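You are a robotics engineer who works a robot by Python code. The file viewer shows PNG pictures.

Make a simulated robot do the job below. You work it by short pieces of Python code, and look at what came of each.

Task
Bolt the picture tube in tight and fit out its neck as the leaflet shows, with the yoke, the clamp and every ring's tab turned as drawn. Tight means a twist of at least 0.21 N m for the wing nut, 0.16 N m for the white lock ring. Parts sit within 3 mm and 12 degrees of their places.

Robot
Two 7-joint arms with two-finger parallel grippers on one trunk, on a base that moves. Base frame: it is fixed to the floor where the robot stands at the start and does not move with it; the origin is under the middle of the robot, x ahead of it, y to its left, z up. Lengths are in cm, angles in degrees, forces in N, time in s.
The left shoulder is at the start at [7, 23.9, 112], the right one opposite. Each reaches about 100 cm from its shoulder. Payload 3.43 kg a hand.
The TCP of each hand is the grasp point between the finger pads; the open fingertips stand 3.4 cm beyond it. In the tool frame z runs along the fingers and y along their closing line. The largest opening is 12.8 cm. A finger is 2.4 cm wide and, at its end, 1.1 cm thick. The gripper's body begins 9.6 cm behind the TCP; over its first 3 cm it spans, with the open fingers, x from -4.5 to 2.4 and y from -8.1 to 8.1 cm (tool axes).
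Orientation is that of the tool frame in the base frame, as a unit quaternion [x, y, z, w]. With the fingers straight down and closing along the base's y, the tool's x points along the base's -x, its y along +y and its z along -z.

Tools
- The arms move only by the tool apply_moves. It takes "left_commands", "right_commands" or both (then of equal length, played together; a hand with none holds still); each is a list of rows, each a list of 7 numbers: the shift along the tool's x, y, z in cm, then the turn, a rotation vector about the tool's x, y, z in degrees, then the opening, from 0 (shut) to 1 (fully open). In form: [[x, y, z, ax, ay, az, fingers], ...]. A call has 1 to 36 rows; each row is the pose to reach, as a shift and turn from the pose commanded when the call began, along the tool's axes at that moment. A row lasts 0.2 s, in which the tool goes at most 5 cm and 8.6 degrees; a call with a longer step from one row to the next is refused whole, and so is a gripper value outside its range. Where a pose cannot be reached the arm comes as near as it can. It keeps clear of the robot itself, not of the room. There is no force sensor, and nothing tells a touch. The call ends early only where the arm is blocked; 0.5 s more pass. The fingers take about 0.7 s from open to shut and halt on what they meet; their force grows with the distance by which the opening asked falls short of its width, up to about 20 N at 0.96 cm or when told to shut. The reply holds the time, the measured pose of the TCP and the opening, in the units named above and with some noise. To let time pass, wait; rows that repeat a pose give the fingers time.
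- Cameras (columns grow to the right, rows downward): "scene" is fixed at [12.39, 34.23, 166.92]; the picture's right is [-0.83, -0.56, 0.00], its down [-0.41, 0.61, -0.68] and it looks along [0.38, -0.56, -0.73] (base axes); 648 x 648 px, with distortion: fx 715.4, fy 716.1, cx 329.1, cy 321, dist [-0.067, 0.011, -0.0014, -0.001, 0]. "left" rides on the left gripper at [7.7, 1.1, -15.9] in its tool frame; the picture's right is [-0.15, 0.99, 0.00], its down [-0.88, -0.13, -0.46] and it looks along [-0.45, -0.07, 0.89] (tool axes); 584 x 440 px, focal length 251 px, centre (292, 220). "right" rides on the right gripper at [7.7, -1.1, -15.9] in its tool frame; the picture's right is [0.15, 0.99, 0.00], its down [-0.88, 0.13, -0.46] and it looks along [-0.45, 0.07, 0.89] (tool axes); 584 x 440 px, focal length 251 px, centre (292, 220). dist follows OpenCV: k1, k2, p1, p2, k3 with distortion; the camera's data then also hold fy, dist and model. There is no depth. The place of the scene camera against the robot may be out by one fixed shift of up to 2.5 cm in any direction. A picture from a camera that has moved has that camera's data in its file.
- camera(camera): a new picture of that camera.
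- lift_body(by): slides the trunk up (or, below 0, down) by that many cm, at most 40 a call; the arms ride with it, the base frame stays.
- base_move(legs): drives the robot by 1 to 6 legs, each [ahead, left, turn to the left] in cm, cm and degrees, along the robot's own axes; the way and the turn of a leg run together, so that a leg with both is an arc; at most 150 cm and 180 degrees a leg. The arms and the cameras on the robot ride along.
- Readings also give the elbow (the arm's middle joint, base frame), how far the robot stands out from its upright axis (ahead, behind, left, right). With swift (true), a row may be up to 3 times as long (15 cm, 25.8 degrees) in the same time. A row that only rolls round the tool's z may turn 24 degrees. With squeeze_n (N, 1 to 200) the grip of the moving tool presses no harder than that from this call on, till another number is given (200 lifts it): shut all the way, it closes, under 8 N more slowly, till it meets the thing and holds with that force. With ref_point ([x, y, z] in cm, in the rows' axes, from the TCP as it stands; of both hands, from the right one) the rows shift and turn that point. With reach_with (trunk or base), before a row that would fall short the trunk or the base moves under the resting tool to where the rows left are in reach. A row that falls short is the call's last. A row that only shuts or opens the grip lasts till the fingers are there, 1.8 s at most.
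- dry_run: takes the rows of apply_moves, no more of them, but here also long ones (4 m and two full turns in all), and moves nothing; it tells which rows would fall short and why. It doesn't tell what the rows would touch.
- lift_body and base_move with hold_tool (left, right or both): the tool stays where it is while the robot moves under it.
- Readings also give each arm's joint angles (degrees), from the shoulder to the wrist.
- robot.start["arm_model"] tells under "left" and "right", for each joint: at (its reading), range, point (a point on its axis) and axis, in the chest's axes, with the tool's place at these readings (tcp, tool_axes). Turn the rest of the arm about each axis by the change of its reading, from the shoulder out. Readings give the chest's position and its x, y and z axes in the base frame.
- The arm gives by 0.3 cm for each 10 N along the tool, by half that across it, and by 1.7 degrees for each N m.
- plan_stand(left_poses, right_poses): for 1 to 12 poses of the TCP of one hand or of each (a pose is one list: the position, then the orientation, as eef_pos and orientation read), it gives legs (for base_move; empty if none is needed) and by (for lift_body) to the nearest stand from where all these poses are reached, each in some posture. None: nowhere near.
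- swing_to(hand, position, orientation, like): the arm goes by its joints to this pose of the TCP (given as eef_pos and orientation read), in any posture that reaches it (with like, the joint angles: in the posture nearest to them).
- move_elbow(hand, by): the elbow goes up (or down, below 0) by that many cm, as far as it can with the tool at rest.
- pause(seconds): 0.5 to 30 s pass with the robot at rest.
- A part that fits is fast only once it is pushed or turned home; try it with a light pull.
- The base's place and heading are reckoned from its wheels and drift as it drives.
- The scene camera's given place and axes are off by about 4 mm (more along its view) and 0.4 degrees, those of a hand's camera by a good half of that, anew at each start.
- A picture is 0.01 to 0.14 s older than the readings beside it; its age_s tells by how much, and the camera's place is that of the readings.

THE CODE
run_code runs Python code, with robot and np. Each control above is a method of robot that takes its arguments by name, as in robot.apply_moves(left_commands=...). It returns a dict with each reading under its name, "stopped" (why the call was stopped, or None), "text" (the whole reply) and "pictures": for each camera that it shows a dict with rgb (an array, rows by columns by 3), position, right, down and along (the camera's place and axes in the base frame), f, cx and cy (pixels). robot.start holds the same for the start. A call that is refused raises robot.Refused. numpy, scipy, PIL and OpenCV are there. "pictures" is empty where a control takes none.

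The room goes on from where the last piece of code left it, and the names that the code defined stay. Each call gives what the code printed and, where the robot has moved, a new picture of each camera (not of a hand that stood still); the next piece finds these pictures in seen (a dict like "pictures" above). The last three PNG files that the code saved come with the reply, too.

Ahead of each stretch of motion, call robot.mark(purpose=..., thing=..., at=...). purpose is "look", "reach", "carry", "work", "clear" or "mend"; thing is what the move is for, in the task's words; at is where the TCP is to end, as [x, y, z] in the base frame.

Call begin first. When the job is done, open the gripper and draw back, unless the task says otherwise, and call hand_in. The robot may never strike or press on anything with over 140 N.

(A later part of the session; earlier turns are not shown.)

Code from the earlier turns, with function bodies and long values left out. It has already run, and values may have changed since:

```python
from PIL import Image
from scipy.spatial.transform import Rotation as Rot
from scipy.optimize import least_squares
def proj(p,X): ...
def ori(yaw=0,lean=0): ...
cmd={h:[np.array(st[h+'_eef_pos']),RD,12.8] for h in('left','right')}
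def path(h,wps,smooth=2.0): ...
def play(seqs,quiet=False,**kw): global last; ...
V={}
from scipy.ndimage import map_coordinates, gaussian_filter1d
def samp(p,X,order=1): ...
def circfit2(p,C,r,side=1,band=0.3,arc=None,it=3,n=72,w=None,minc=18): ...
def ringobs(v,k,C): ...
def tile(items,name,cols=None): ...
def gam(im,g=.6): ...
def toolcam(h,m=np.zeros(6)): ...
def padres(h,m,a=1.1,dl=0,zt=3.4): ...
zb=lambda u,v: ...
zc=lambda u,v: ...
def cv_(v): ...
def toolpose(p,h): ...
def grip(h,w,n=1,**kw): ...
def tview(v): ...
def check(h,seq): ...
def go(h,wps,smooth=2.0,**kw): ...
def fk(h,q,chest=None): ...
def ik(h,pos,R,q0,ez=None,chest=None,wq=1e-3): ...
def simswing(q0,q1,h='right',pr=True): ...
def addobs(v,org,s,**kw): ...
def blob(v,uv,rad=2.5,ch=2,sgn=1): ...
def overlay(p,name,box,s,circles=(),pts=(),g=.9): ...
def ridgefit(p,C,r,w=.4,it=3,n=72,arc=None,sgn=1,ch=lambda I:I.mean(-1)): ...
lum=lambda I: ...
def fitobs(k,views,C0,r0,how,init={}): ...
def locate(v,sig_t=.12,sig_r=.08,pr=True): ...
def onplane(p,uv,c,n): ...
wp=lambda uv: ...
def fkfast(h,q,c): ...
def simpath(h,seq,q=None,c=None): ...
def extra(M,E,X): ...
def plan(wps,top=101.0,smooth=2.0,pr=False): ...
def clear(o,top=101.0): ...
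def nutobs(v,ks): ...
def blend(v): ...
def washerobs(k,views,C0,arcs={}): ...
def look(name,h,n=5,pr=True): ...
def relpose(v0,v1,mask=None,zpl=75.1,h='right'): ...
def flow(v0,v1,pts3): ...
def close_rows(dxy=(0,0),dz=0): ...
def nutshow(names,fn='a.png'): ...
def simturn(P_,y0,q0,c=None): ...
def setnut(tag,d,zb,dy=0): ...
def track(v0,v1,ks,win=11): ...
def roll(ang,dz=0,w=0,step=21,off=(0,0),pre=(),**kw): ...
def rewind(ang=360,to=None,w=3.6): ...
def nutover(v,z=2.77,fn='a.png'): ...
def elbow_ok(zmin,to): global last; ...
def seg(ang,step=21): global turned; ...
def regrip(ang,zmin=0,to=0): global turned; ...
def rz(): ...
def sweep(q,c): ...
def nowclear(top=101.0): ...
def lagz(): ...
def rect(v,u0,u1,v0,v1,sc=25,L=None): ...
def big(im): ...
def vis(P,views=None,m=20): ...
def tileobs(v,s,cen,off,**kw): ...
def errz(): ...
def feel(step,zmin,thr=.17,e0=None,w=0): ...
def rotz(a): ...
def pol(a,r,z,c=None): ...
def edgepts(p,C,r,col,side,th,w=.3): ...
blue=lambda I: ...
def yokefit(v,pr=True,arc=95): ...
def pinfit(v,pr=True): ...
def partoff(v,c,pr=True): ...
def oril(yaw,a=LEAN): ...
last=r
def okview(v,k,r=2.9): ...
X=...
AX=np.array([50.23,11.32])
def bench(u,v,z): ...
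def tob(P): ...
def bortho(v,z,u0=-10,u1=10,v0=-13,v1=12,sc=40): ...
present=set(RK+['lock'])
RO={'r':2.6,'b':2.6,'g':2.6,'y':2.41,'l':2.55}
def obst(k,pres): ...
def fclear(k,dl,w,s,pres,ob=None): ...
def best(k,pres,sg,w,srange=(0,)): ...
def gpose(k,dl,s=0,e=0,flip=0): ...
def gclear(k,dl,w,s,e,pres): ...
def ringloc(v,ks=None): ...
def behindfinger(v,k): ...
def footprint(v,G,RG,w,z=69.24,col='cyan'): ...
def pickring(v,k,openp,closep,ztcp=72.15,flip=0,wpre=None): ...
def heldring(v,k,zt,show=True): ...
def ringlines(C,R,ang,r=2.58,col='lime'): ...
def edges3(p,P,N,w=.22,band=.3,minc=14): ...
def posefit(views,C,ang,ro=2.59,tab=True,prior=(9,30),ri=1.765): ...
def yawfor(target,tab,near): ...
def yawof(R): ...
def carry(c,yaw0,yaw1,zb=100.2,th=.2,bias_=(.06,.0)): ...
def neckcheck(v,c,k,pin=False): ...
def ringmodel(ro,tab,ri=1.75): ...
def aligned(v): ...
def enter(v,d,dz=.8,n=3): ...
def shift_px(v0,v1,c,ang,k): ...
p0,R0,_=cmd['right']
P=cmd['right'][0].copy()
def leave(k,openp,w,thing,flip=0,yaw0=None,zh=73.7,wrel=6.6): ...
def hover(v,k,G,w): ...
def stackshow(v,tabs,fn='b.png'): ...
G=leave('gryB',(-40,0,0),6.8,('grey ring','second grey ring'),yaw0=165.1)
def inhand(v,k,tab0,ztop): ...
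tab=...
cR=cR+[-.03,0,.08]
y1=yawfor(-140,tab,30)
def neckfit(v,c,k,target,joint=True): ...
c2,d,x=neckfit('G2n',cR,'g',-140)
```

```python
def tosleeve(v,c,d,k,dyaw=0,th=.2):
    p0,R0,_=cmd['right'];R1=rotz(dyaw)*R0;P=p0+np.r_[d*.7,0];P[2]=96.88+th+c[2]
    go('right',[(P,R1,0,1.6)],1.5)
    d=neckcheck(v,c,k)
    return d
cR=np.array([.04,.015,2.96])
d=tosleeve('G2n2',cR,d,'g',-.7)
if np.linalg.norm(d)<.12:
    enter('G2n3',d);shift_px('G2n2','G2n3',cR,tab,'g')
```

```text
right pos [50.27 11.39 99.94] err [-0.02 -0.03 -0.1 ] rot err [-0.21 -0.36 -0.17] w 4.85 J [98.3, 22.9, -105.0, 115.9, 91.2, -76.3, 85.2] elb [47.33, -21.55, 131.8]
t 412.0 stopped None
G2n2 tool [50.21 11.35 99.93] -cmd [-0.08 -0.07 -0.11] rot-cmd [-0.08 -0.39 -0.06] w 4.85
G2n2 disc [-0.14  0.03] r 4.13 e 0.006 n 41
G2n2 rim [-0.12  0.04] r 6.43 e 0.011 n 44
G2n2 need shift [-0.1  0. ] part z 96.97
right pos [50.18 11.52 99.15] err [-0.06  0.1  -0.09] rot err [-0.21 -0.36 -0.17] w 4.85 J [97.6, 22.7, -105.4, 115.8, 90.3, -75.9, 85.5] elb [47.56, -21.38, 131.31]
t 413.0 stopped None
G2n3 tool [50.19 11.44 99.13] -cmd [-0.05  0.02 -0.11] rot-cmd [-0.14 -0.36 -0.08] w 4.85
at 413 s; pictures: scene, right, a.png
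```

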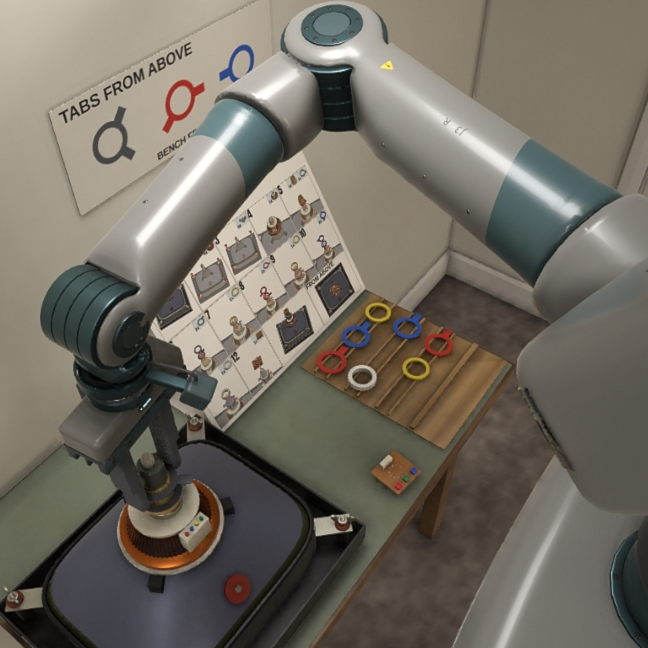

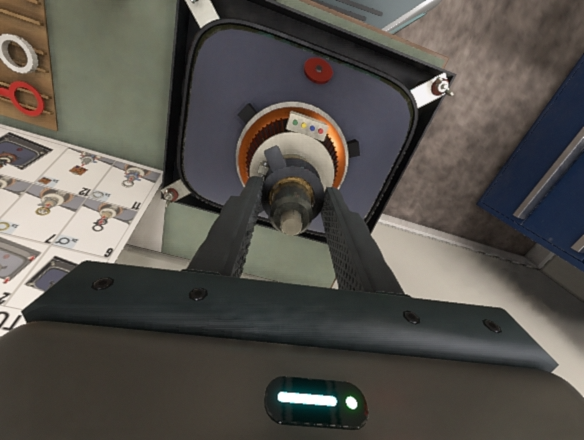

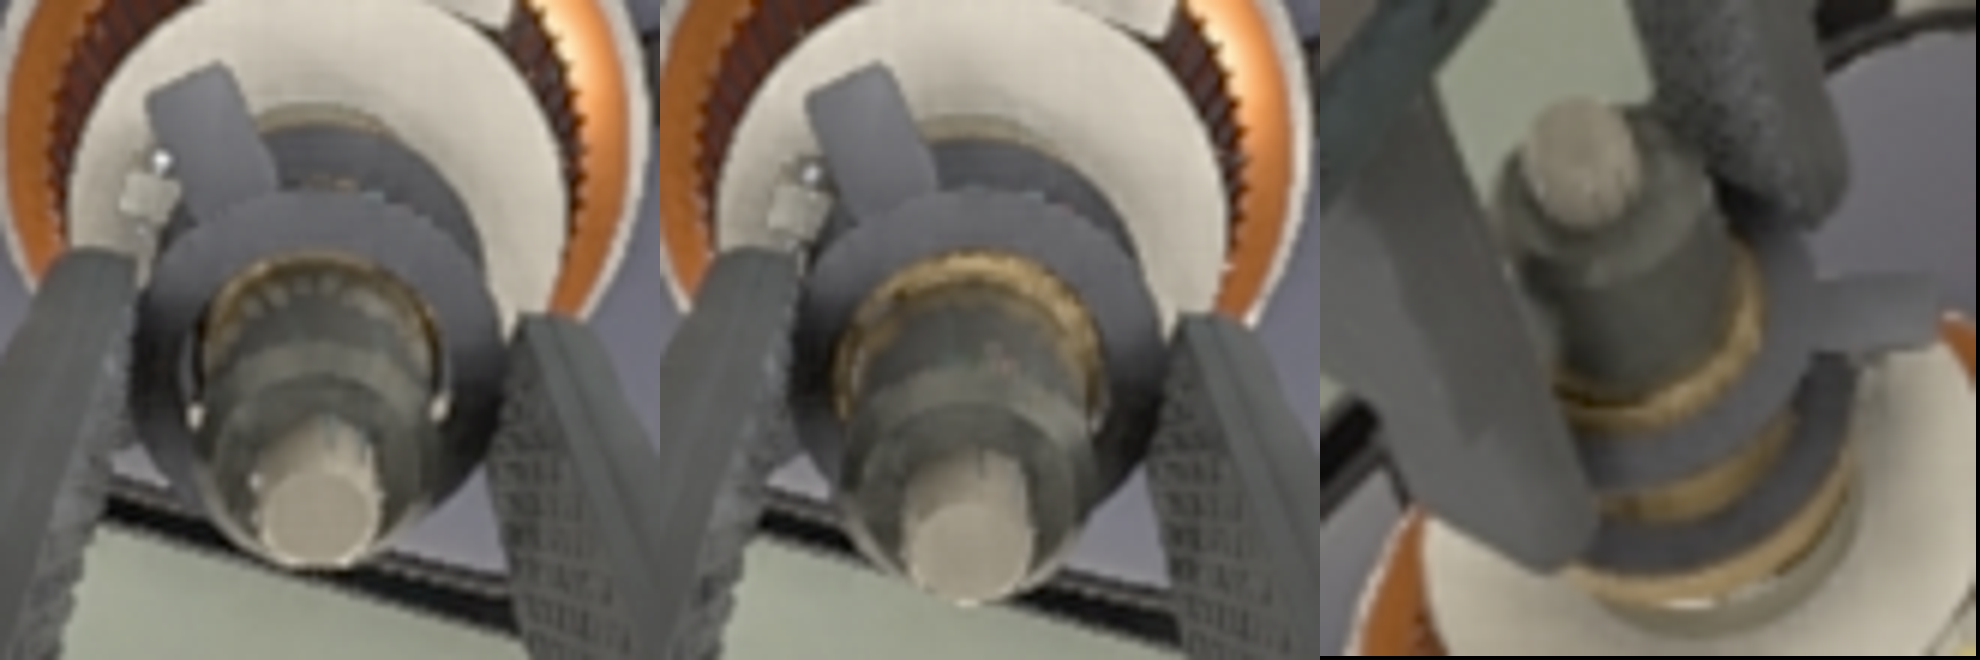

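```python
P=cmd['right'][0].copy();P[2]=97.28
go('right',[(P,cmd['right'][1],0,.9)],1)
G=leave('yelA',(0,0,0),6.0,('second grey ring','yellow spacer'),yaw0=6.8,zh=73.9,wrel=6.4)
hover('Y1h','yelA',G,6.0)
stackshow('Y1hS',[(-40,93.8),(-140,94.0)])
```

```text
right pos [50.12 11.33 97.77] err [-0.12 -0.09  0.49] rot err [-0.21 -0.36 -0.17] w 4.76 J [96.8, 22.5, -106.8, 115.5, 89.0, -74.6, 85.6] elb [47.65, -21.28, 130.62]
t 414.1 stopped None
lowest pass 102.94542710438309
rows 20 min clearance upper/fore/hand [27.1 14.7  1.1] Jmin [  77.   23. -124.   97.   75.  -81.  -58.] Jmax [ 104.   77. -102.  127.   99.  -45.   84.] end [  77.   74. -124.   97.   78.  -45.  -58.] [ 21. -48. 122.]
right pos [ 42.83 -38.94  74.1 ] err [0.07 0.06 0.2 ] rot err [-0.01 -0.32 -0.03] w 6.08 J [75.4, 74.5, -121.2, 98.4, 75.9, -45.9, -56.6] elb [20.22, -48.51, 121.69]
t 420.1 stopped None
Y1h tool [ 42.84 -38.98  74.01] -cmd [0.08 0.02 0.11] rot-cmd [-0.07 -0.46 -0.1 ] w 6.08
Y1h tool [ 42.84 -38.99  73.96] -cmd [0.08 0.01 0.06] E [-0.   -0.03  0.04 -0.01 -0.    0.04] {'bluA': [0.0, -0.0], 'bluB': [-0.0, -0.0], 'redA': [-0.0, -0.0], 'yelA': [-0.1, 0.2], 'yelB': [0.1, -0.0]}
to go [-0.11 -0.01 -4.53]
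at 420 s; pictures: scene, right, a.png, b.png
```

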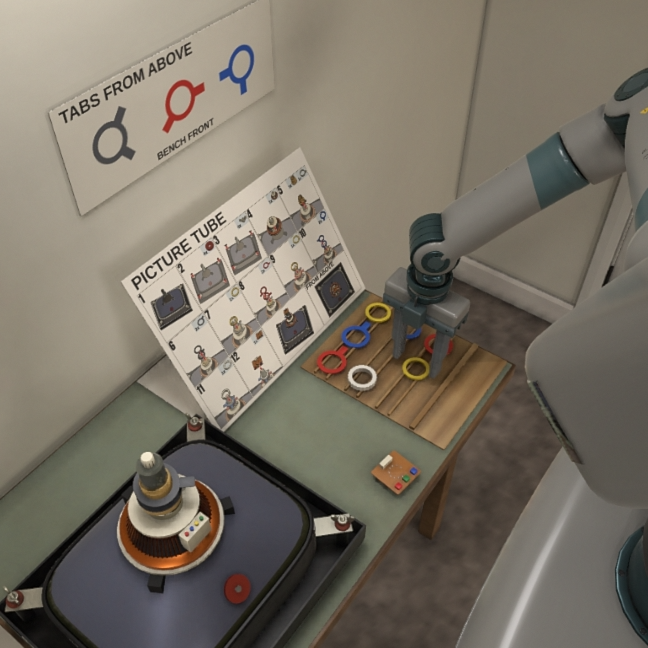

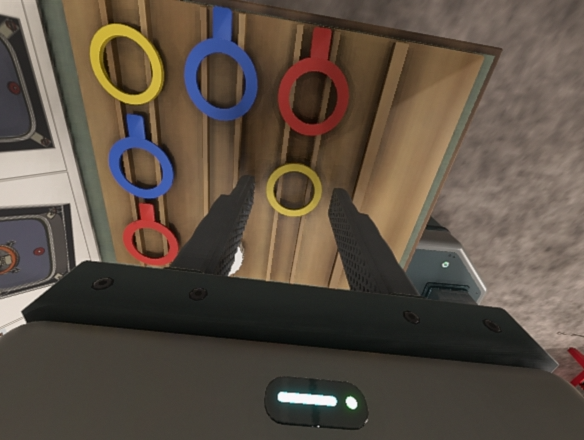

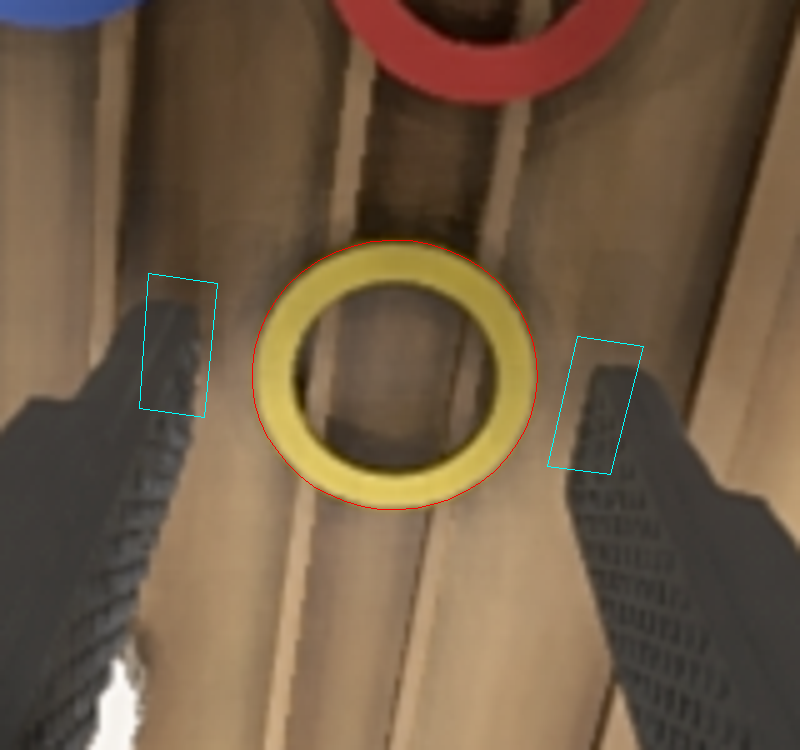

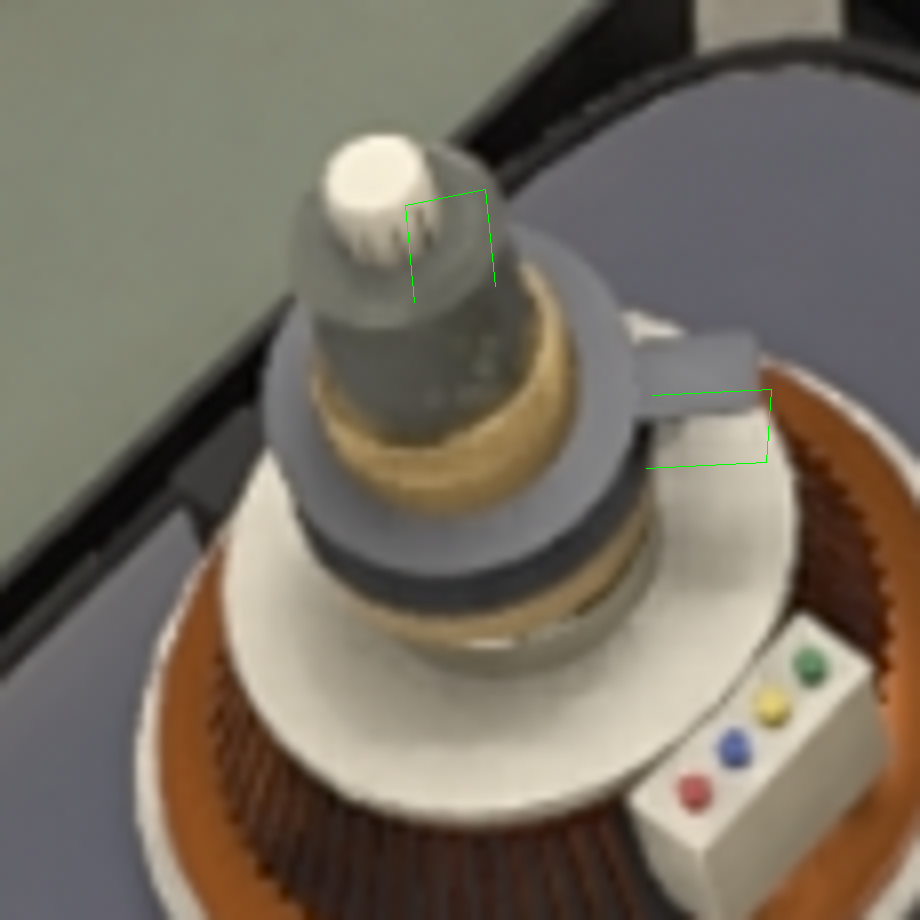

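```python
look('M1S','scene',10);look('M1L','left',8)
ps=cv_('M1S')
x=posefit([ps],np.r_[AX,95.2],-141.5,2.56,prior=(2,10),ri=1.75)
# with the centre held on the axis
def fit_onaxis(views,z0,a0,tilt=(0,0),ro=2.56):
    P0,N0=ringmodel(ro,True,1.75);keep=np.ones(len(P0),bool);keep[:72]=False;P0=P0[keep];N0=N0[keep]
    x=np.r_[AX,z0,tilt,a0];Rx=lambda x:Rot.from_rotvec(np.radians([x[3],x[4],0]))*Rot.from_euler('z',x[5],degrees=True)
    for it in range(5):
        D=[]
        for p in views:
            P=x[:3]+Rx(x).apply(P0);N=Rx(x).apply(N0);e=edges3(p,P,N,w=.4 if it<2 else .25,minc=10)
            dv=p['position']-P;dv/=np.linalg.norm(dv,axis=1)[:,None];s=np.clip(((AX-P[:,:2])*dv[:,:2]).sum(1)/(dv[:,:2]**2).sum(1),0,None);Q=P+dv*s[:,None]
            hid=(np.linalg.norm(Q[:,:2]-AX,axis=1)<2.0)&(Q[:,2]<102);ok=~np.isnan(e)&~hid
            u=proj(p,P[ok]+N[ok]*e[ok,None]);tg=proj(p,P[ok]+.05*np.cross(Rx(x).apply([0,0,1]),N[ok]))-proj(p,P[ok]);n=np.c_[tg[:,1],-tg[:,0]];n/=np.linalg.norm(n,axis=1)[:,None];D.append((p,ok,u,n))
        f=least_squares(lambda x:np.concatenate([((proj(p,x[:3]+Rx(x).apply(P0[ok]))-u)*n).sum(1)/.15 for p,ok,u,n in D]+[(x[:2]-AX)/.03,x[3:5]/10]),x,loss='cauchy');x=f.x
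    print('centre',x[:3],'tilt',x[3:5],'tab bench',(x[5]+2.4).round(1),[d[1].sum() for d in D]);return x
x=fit_onaxis([ps],95.2,-141.5)
Rr=Rot.from_rotvec(np.radians([x[3],x[4],0]));L=ringlines(x[:3],Rr,x[5],2.56)
overlay(ps,'a.png',(110,440,205,535),10,[],L,g=.8)
pl=cv_('M1L');u=proj(pl,x[:3]);print(u)
tile([(gam(V['M1L']['rgb'],.8),(0,130,110,240),8)],'b.png')
```

```text
M1L tool [ 49.66  56.32 118.13] -cmd [-0.15 -0.26 -0.07] rot-cmd [0.09 0.17 0.12] w 12.8
centre [50.12 11.37 95.53] tilt [ -4.68 -14.71] tab -137.9 sd [0.06 0.04 0.12 0.58 0.78 0.34] n [np.int64(137)]
centre [50.22 11.31 95.37] tilt [ -5.84 -15.4 ] tab bench -135.8 [np.int64(63)]
[ 21.17 193.22]
at 420 s; pictures: a.png, b.png
```

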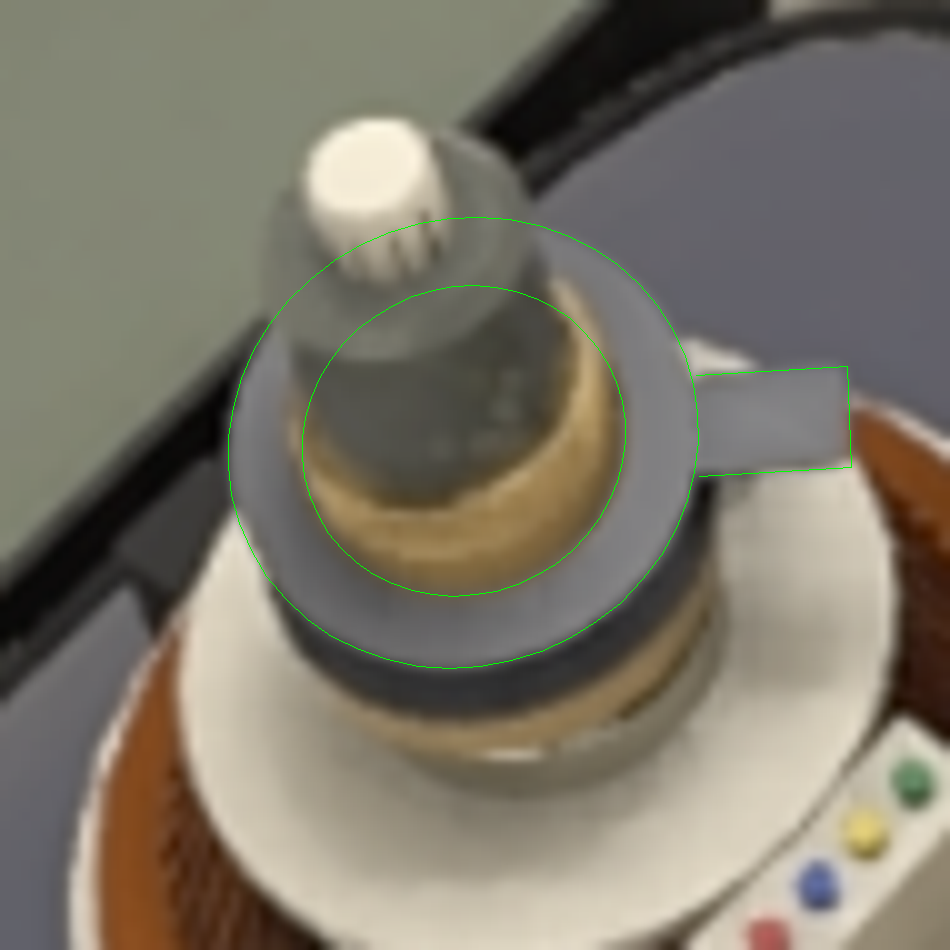

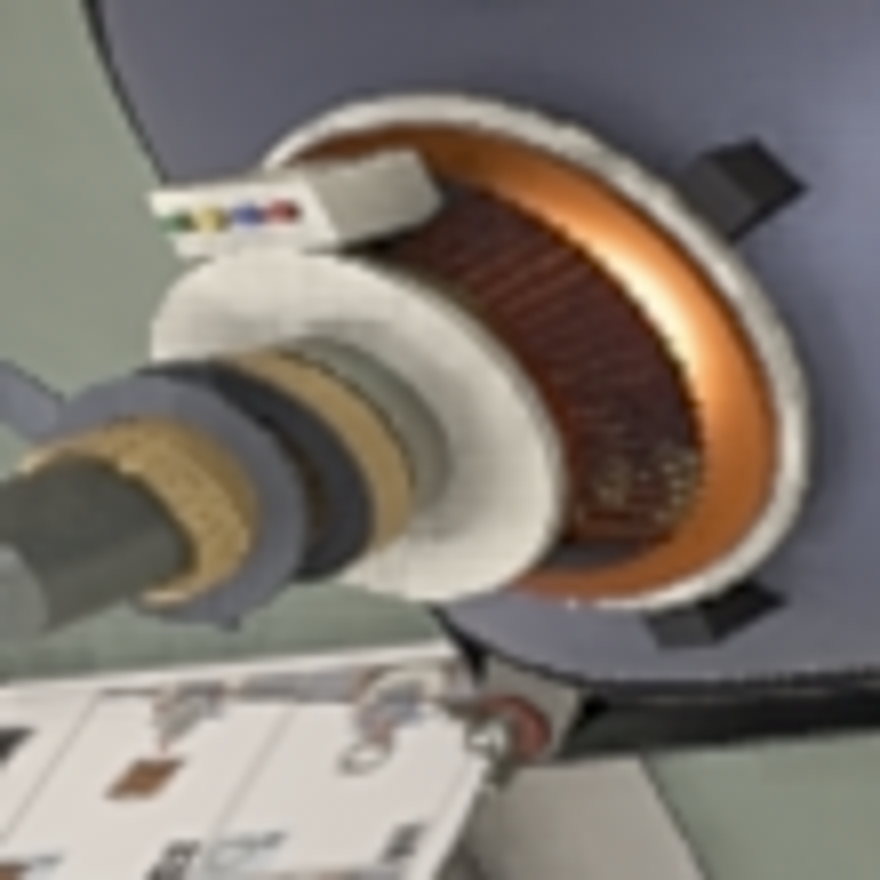

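```python
robot.mark(purpose='mend',thing='second grey ring',at=[50.23,11.32,98.6])
P0=cmd['right'][0].copy();R1=ori(69.4);xy=AX+[.06,.04]
wps=[(P0+[0,0,3],None,5.6,3),([44.5,-27,89],ori(82),4.6,4.5),([48.5,-3,105.2],ori(74),4.0,4.5),([xy[0],xy[1],106.4],R1,4.0,4.2),([xy[0],xy[1],100.3],R1,4.0,2)]
seq=path('right',wps,1.5);dd=np.array([[np.linalg.norm(s[0][:2]-AX),s[0][2]] for s in seq]);m=(dd[:,0]<7.5)&(dd[:,0]>.6);print(dd[m,1].min()-3.4)
check('right',seq);play({'right':seq})
look('M2','right',5);d=partoff('M2',np.array([0,0,3.4]))
ph=aligned('M2')
x=fit_onaxis([ph,cv_('M1S')],x[2],x[5],x[3:5])
Rr=Rot.from_rotvec(np.radians([x[3],x[4],0]));L=ringlines(x[:3],Rr,x[5],2.56)+ringlines(np.r_[AX,93.8],Rot.identity(),-42.4,2.56,'cyan')[2:]
overlay(ph,'a.png',(232,125,357,250),7,[],L,g=.7)
```

```text
102.55418962525691
right pos [ 50.28  11.46 100.22] err [-0.01  0.1  -0.08] rot err [-0.12 -0.22 -0.18] w 4.1 J [98.6, 22.9, -104.8, 115.9, 91.8, -76.5, 22.5] elb [47.52, -21.37, 131.69]
t 425.4 stopped None
M2 tool [ 50.17  11.39 100.2 ] -cmd [-0.12  0.03 -0.1 ] rot-cmd [-0.29 -0.3  -0.08] w 4.1
M2 disc [-0.11 -0.04] r 4.13 e 0.006 n 40
M2 rim [-0.1  -0.02] r 6.44 e 0.008 n 48
M2 need shift [-0.06 -0.09] part z 96.8
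centre [50.23 11.3  95.34] tilt [ -6.01 -15.07] tab bench -136.0 [np.int64(34), np.int64(63)]
at 425 s; pictures: scene, right, a.png
```

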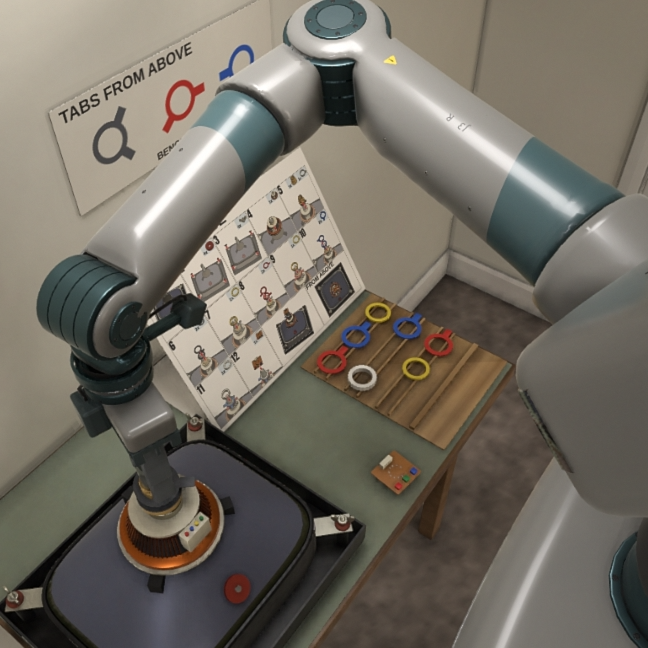

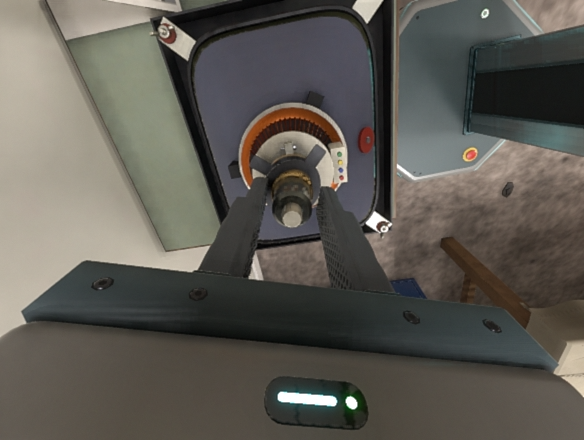

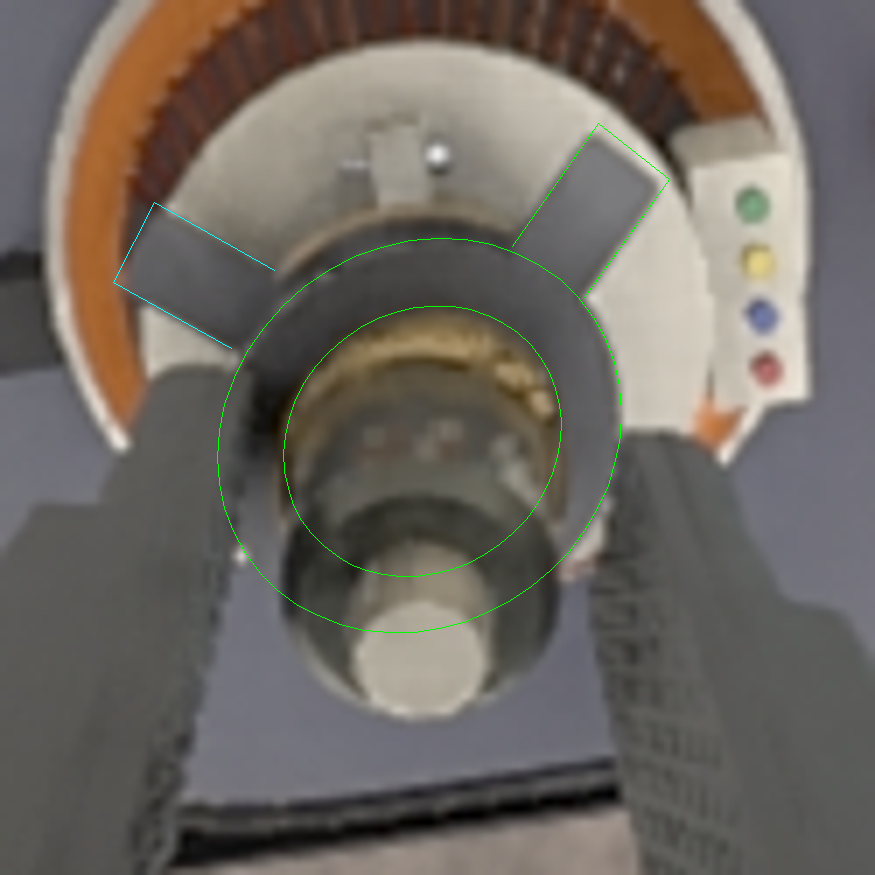

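```python
p0,R0,_=cmd['right'];P=p0+[-.04,-.06,0]
play({'right':[(P-[0,0,.55],R0,3.7),(P-[0,0,.8],R0,3.7),(P-[0,0,1.05],R0,3.7),(P-[0,0,1.3],R0,3.7)]})
look('M3','right',4);look('M3S','scene',4)
shift_px('M2','M3',cR,None,'g')
```

```text
right pos [50.14 11.24 98.95] err [-0.11 -0.06 -0.05] rot err [-0.28 -0.2  -0.02] w 3.69 J [97.5, 23.0, -105.4, 115.8, 90.4, -76.0, 22.6] elb [47.4, -21.75, 130.94]
t 426.5 stopped None
M3 tool [50.2 11.3 98.9] -cmd [-0.05  0.   -0.1 ] rot-cmd [-0.21 -0.32 -0.03] w 3.69
at 427 s; pictures: scene, right, a.png
```

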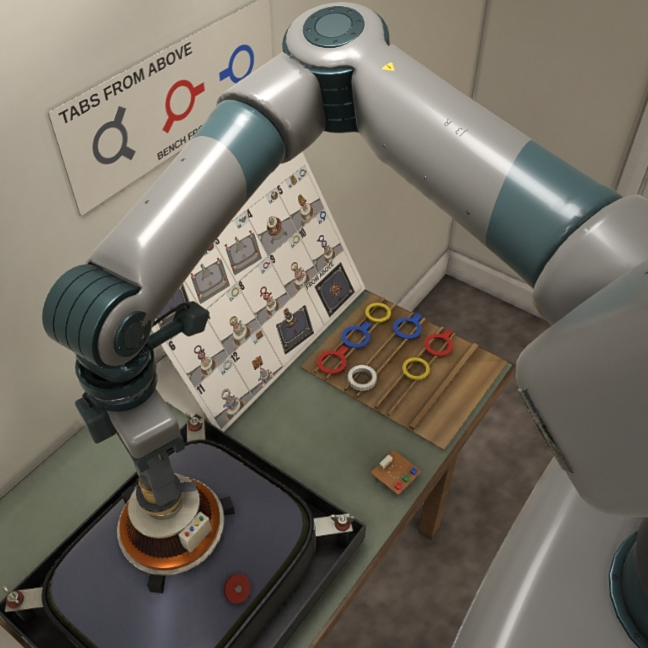

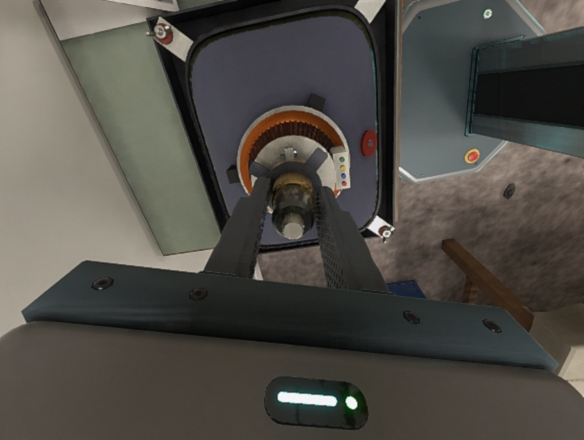

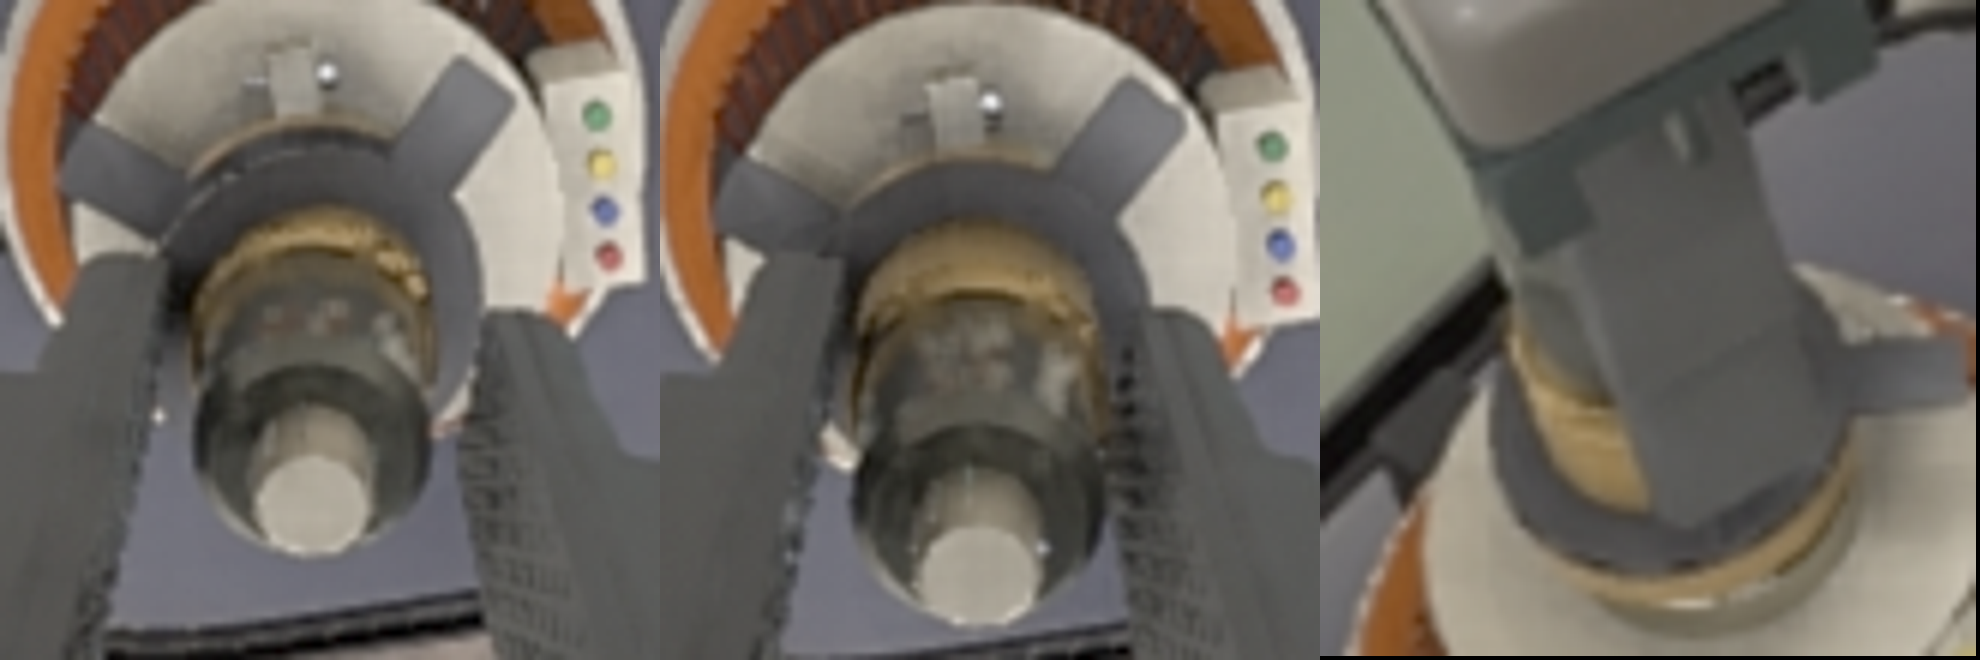

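```python
def tabangle(p,z,a0,span=22):
    """bench angle of a tab near a0, from its two side edges"""
    aa=np.radians(a0-2.4+np.arange(-span,span+.1,.25));out=[]
    for r in (3.2,3.55,3.9):
        I=samp(p,np.c_[AX[0]+r*np.cos(aa),AX[1]+r*np.sin(aa),0*aa+z],3);hw=np.degrees(np.arcsin(.58/r));k=int(round(hw/.25))
        g=np.linalg.norm(gaussian_filter1d(I,3,axis=0,order=1),axis=1);sc=np.sqrt(g[:-2*k]*g[2*k:]);j=np.argmax(sc);out.append(np.degrees(aa[j+k])+2.4)
    return np.round(out,1)
ph=aligned('M3');ps=cv_('M3S')
print(tabangle(ph,93.8,-40),tabangle(ph,94.0,-138),tabangle(ps,94.0,-138))
L=ringlines(np.r_[AX,94.0],Rot.identity(),-140.4,2.56)+ringlines(np.r_[AX,93.8],Rot.identity(),-42.4,2.56,'cyan')[2:]
a=overlay(ps,None,(110,440,210,540),7,[],L,g=.7);b_=overlay(ph,None,(222,115,362,255),5,[],L,g=.7)
T=Image.new('RGB',(1400,700));T.paste(a,(0,0));T.paste(b_,(700,0));T.save('a.png')
# the sleeve's profile, from the stored picture of the bare holder
ps=cv_('S14');overlay(ps,'b.png',(128,462,188,522),15,[(np.r_[AX,96.6],1.7,'cyan'),(np.r_[AX,95.65],1.7,'red')],[],g=.8)
```

```text
[-40.  -39.8 -39.8] [-134.5 -134.8 -135. ] [-135.8 -136.  -136.2]
at 427 s; pictures: a.png, b.png
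```

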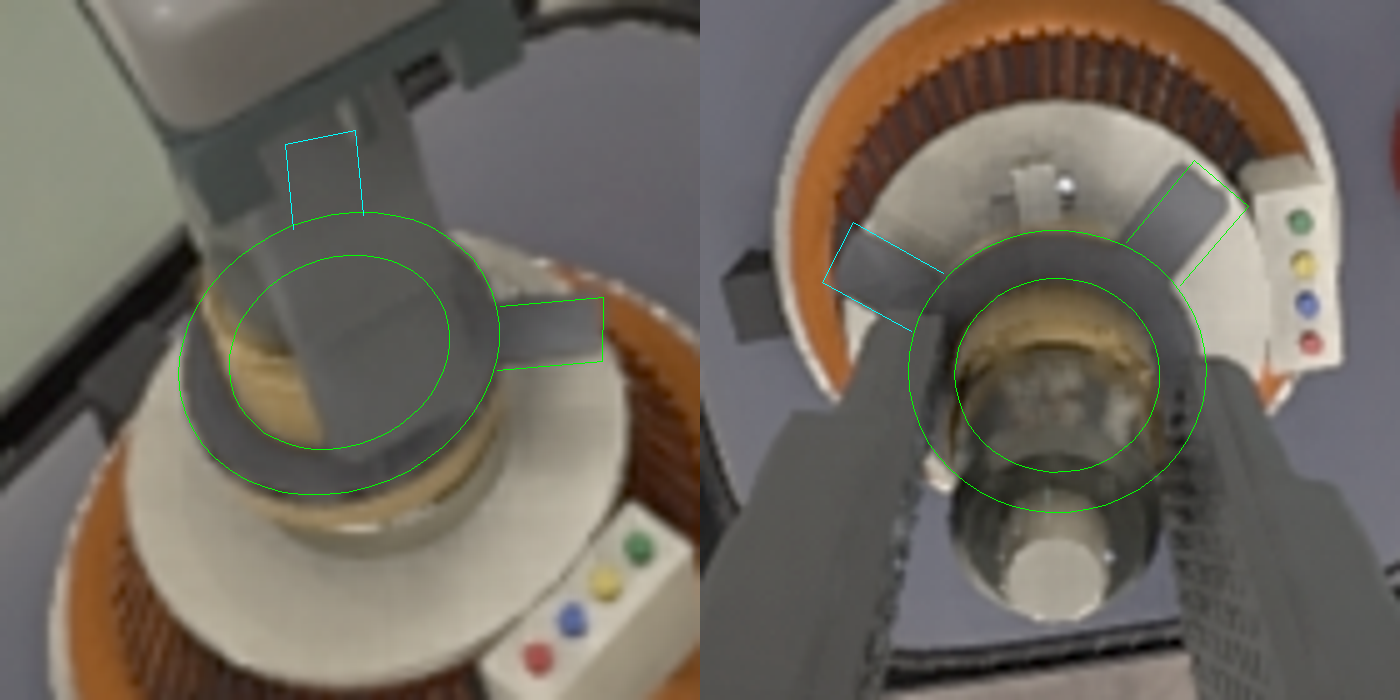

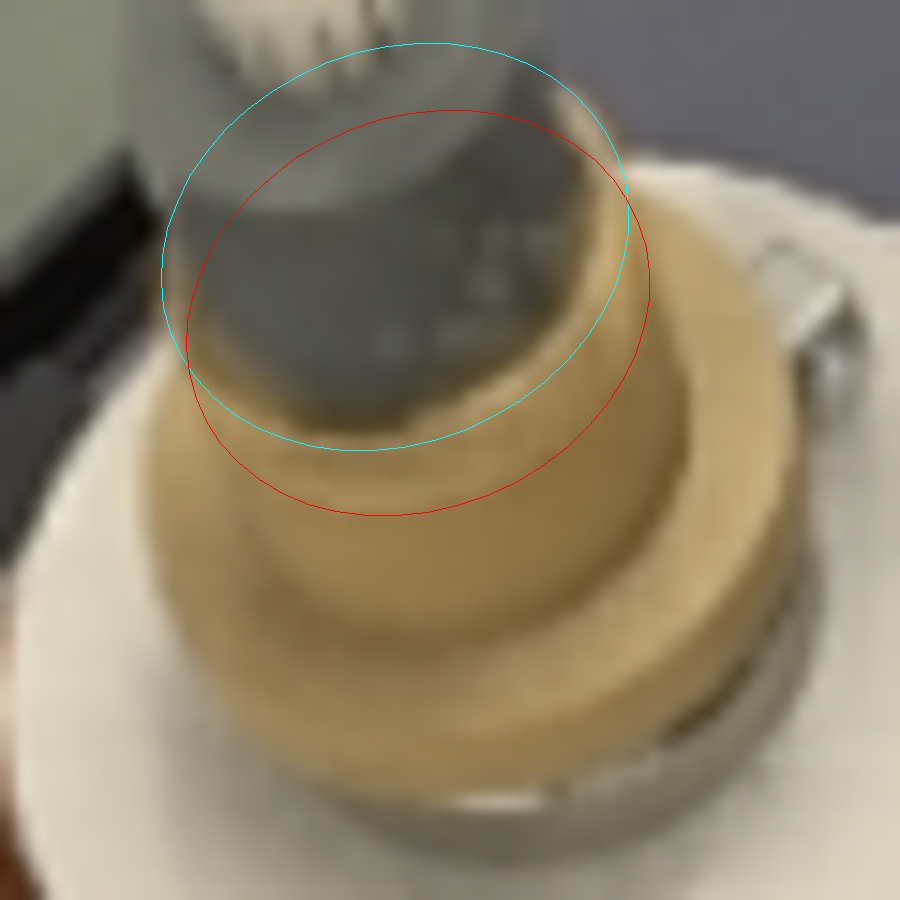

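```python
P0,R0,_=cmd['right'];G,RG=gpose('yelA',0,0,0)
wps=[([P0[0],P0[1],106.8],ori(71),5.2,3.8),([49,0,106],ori(75),6,4.5),([45,-25,88],ori(84),6,4.5),([G[0]-.03,G[1],77],RG,6,4.5),([G[0]-.03,G[1],73.8],RG,6,2.2)]
robot.mark(purpose='reach',thing='yellow spacer',at=[G[0],G[1],72.35])
go('right',wps,1.5)
hover('Y1h2','yelA',G,6.0)
if pickring('Y1h2','yelA',(0,0,0),(0,0,0),ztcp=72.33):
    cR,_=inhand('Y1g','yelA',0,69.43)
stackshow('Y1h2S',[(-135.5,94.0)])
```

```text
right pos [ 42.75 -39.16  74.02] err [ 0.05 -0.16  0.22] rot err [-0.24 -0.08 -0.03] w 5.96 J [77.7, 74.3, -123.6, 98.4, 76.5, -45.9, -56.7] elb [20.47, -48.25, 121.71]
t 431.2 stopped None
Y1h2 tool [ 42.76 -39.15  73.97] -cmd [ 0.06 -0.15  0.17] rot-cmd [-0.21  0.08 -0.27] w 5.96
Y1h2 tool [ 42.77 -39.2   73.94] -cmd [ 0.07 -0.2   0.14] E [-0.01 -0.06  0.01  0.01  0.03 -0.08] {'bluA': [-0.1, -0.1], 'bluB': [0.1, 0.1], 'redA': [-0.0, -0.1], 'yelA': [0.0, -0.0], 'yelB': [-0.0, 0.1]}
to go [-0.04  0.2  -4.51]
right pos [ 42.83 -38.89  72.34] err [ 0.14 -0.03  0.08] rot err [-0.24 -0.08 -0.03] w 5.96 J [72.4, 73.1, -119.7, 96.6, 75.6, -44.9, -56.4] elb [21.36, -47.84, 120.43]
t 432.3 stopped None
right pos [ 42.82 -38.86  72.35] err [ 0.13 -0.    0.09] rot err [-0.17 -0.16 -0.03] w 4.4 J [72.3, 73.2, -119.6, 96.6, 75.7, -44.7, -56.6] elb [20.92, -47.72, 120.72]
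t 433.3 stopped None
Y1g tool [ 42.77 -38.84  72.34] -cmd [0.09 0.02 0.08] rot-cmd [-0.12 -0.02 -0.14] w 4.4
Y1g tool [ 42.81 -38.94  72.35] -cmd [ 0.12 -0.08  0.08] E [-0.03 -0.09 -0.05  0.    0.   -0.02] {'bluA': [0.0, -0.1], 'bluB': [-0.0, 0.1], 'redA': [-0.0, -0.0], 'yelB': [0.0, 0.0]}
centre [0.07 0.04 2.92] tilt [-1.24  0.01] tab 5.1 sd [0.01 0.   0.01 0.58 0.29 1.1 ] n [np.int64(77)]
at 433 s; pictures: scene, right, a.png, b.png
```

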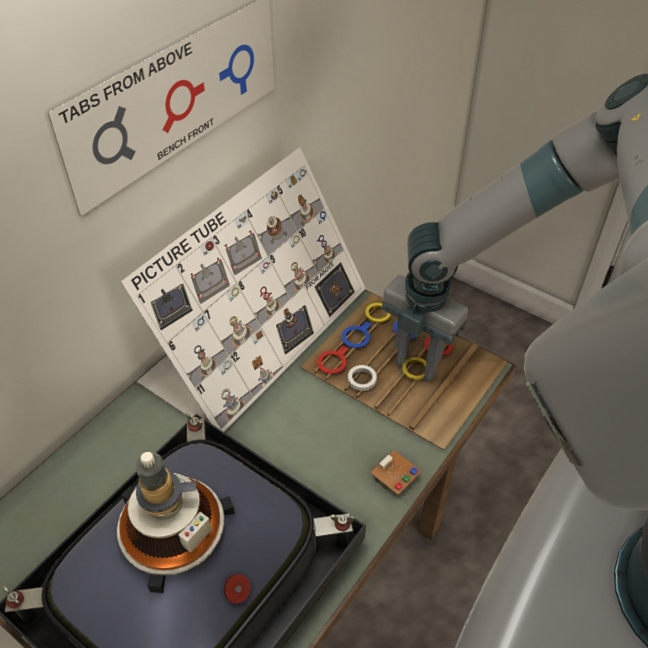

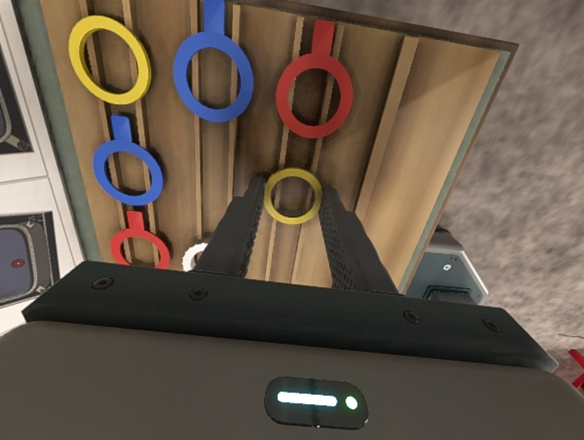

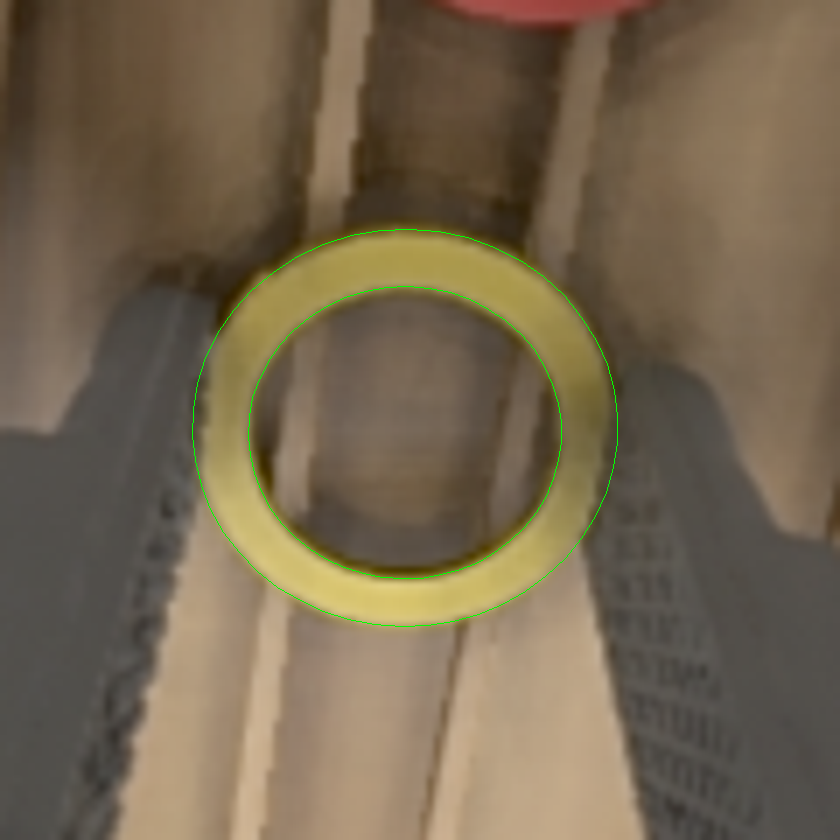

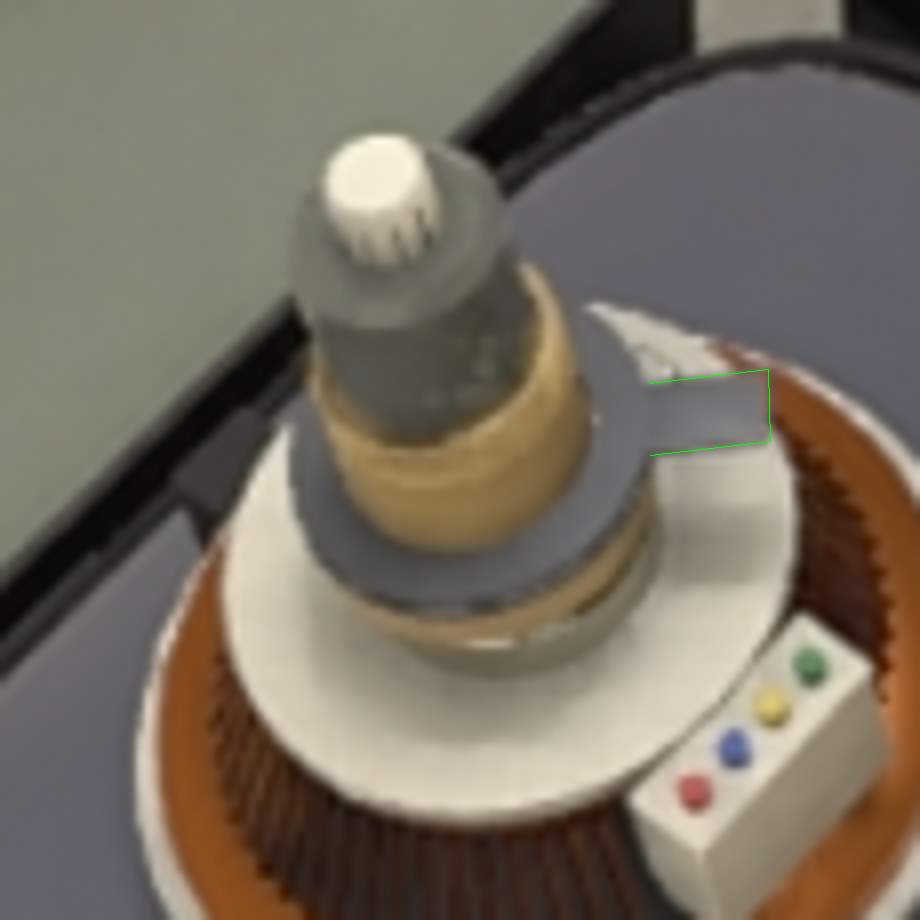

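```python
robot.mark(purpose='carry',thing='yellow spacer',at=[50.2,11.3,97.4])
P=cmd['right'][0]+[0,0,3.2]
go('right',[(P,cmd['right'][1],0,2)],1.5)
look('Y1l','right',4)
x=posefit([tview('Y1l')],cR,0,2.39,tab=False,prior=(.01,.3),ri=1.75)
tile([(gam(V['Y1g']['rgb'],.7),(245,150,345,245),7),(gam(V['Y1l']['rgb'],.7),(245,150,345,245),7)],'a.png')
if np.abs(x[:2]-cR[:2]).max()<.06 and last['right_width']>4.3:
    carry(cR,87.6,170,th=.4,bias_=(.06,.05))
    c2,d,x=neckfit('Y1n',cR,'y',0)
```

```text
right pos [ 42.68 -38.8   75.52] err [-0.01  0.06  0.06] rot err [-0.17 -0.16 -0.03] w 4.4 J [75.0, 76.1, -118.0, 100.4, 75.8, -49.1, -56.9] elb [19.2, -48.66, 121.6]
t 434.7 stopped None
Y1l tool [ 42.7  -38.74  75.46] -cmd [ 0.01  0.12 -0.  ] rot-cmd [-0.   -0.08 -0.17] w 4.4
centre [0.09 0.03 2.92] tilt [1.08 0.02] tab 0.0 sd [0.01 0.   0.01 0.57 0.29 1.84] n [np.int64(77)]
lowest pass 102.6107937956555
rows 17 min clearance upper/fore/hand [29.8 20.1  0.3] Jmin [  76.   24. -118.  102.   75.  -82.  -80.] Jmax [101.  77. -99. 128.  97. -51. -58.] end [  98.   24. -100.  115.   94.  -81.  -79.] [ 47. -22. 132.]
right pos [ 50.08  11.5  103.44] err [-0.14  0.08 -0.08] rot err [-0.47 -0.07  0.02] w 4.4 J [99.6, 23.4, -100.2, 116.0, 94.9, -80.8, -78.5] elb [47.11, -21.99, 132.59]
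t 439.4 stopped None
Y1n tool [ 49.99  11.46 103.41] -cmd [-0.23  0.04 -0.1 ] rot-cmd [-0.45 -0.05  0.01] w 4.4
centre [ 50.13  11.4  100.5 ] tilt [0.93 0.03] tab 0.3 sd [0.   0.   0.01 0.27 0.19 0.48] n [np.int64(114), np.int64(112)]
in tool [0.07 0.02 2.91] was [0.07 0.04 2.92] need [ 0.1  -0.08] tab (bench) 2.739594364929962
at 439 s; pictures: scene, right, a.png
```

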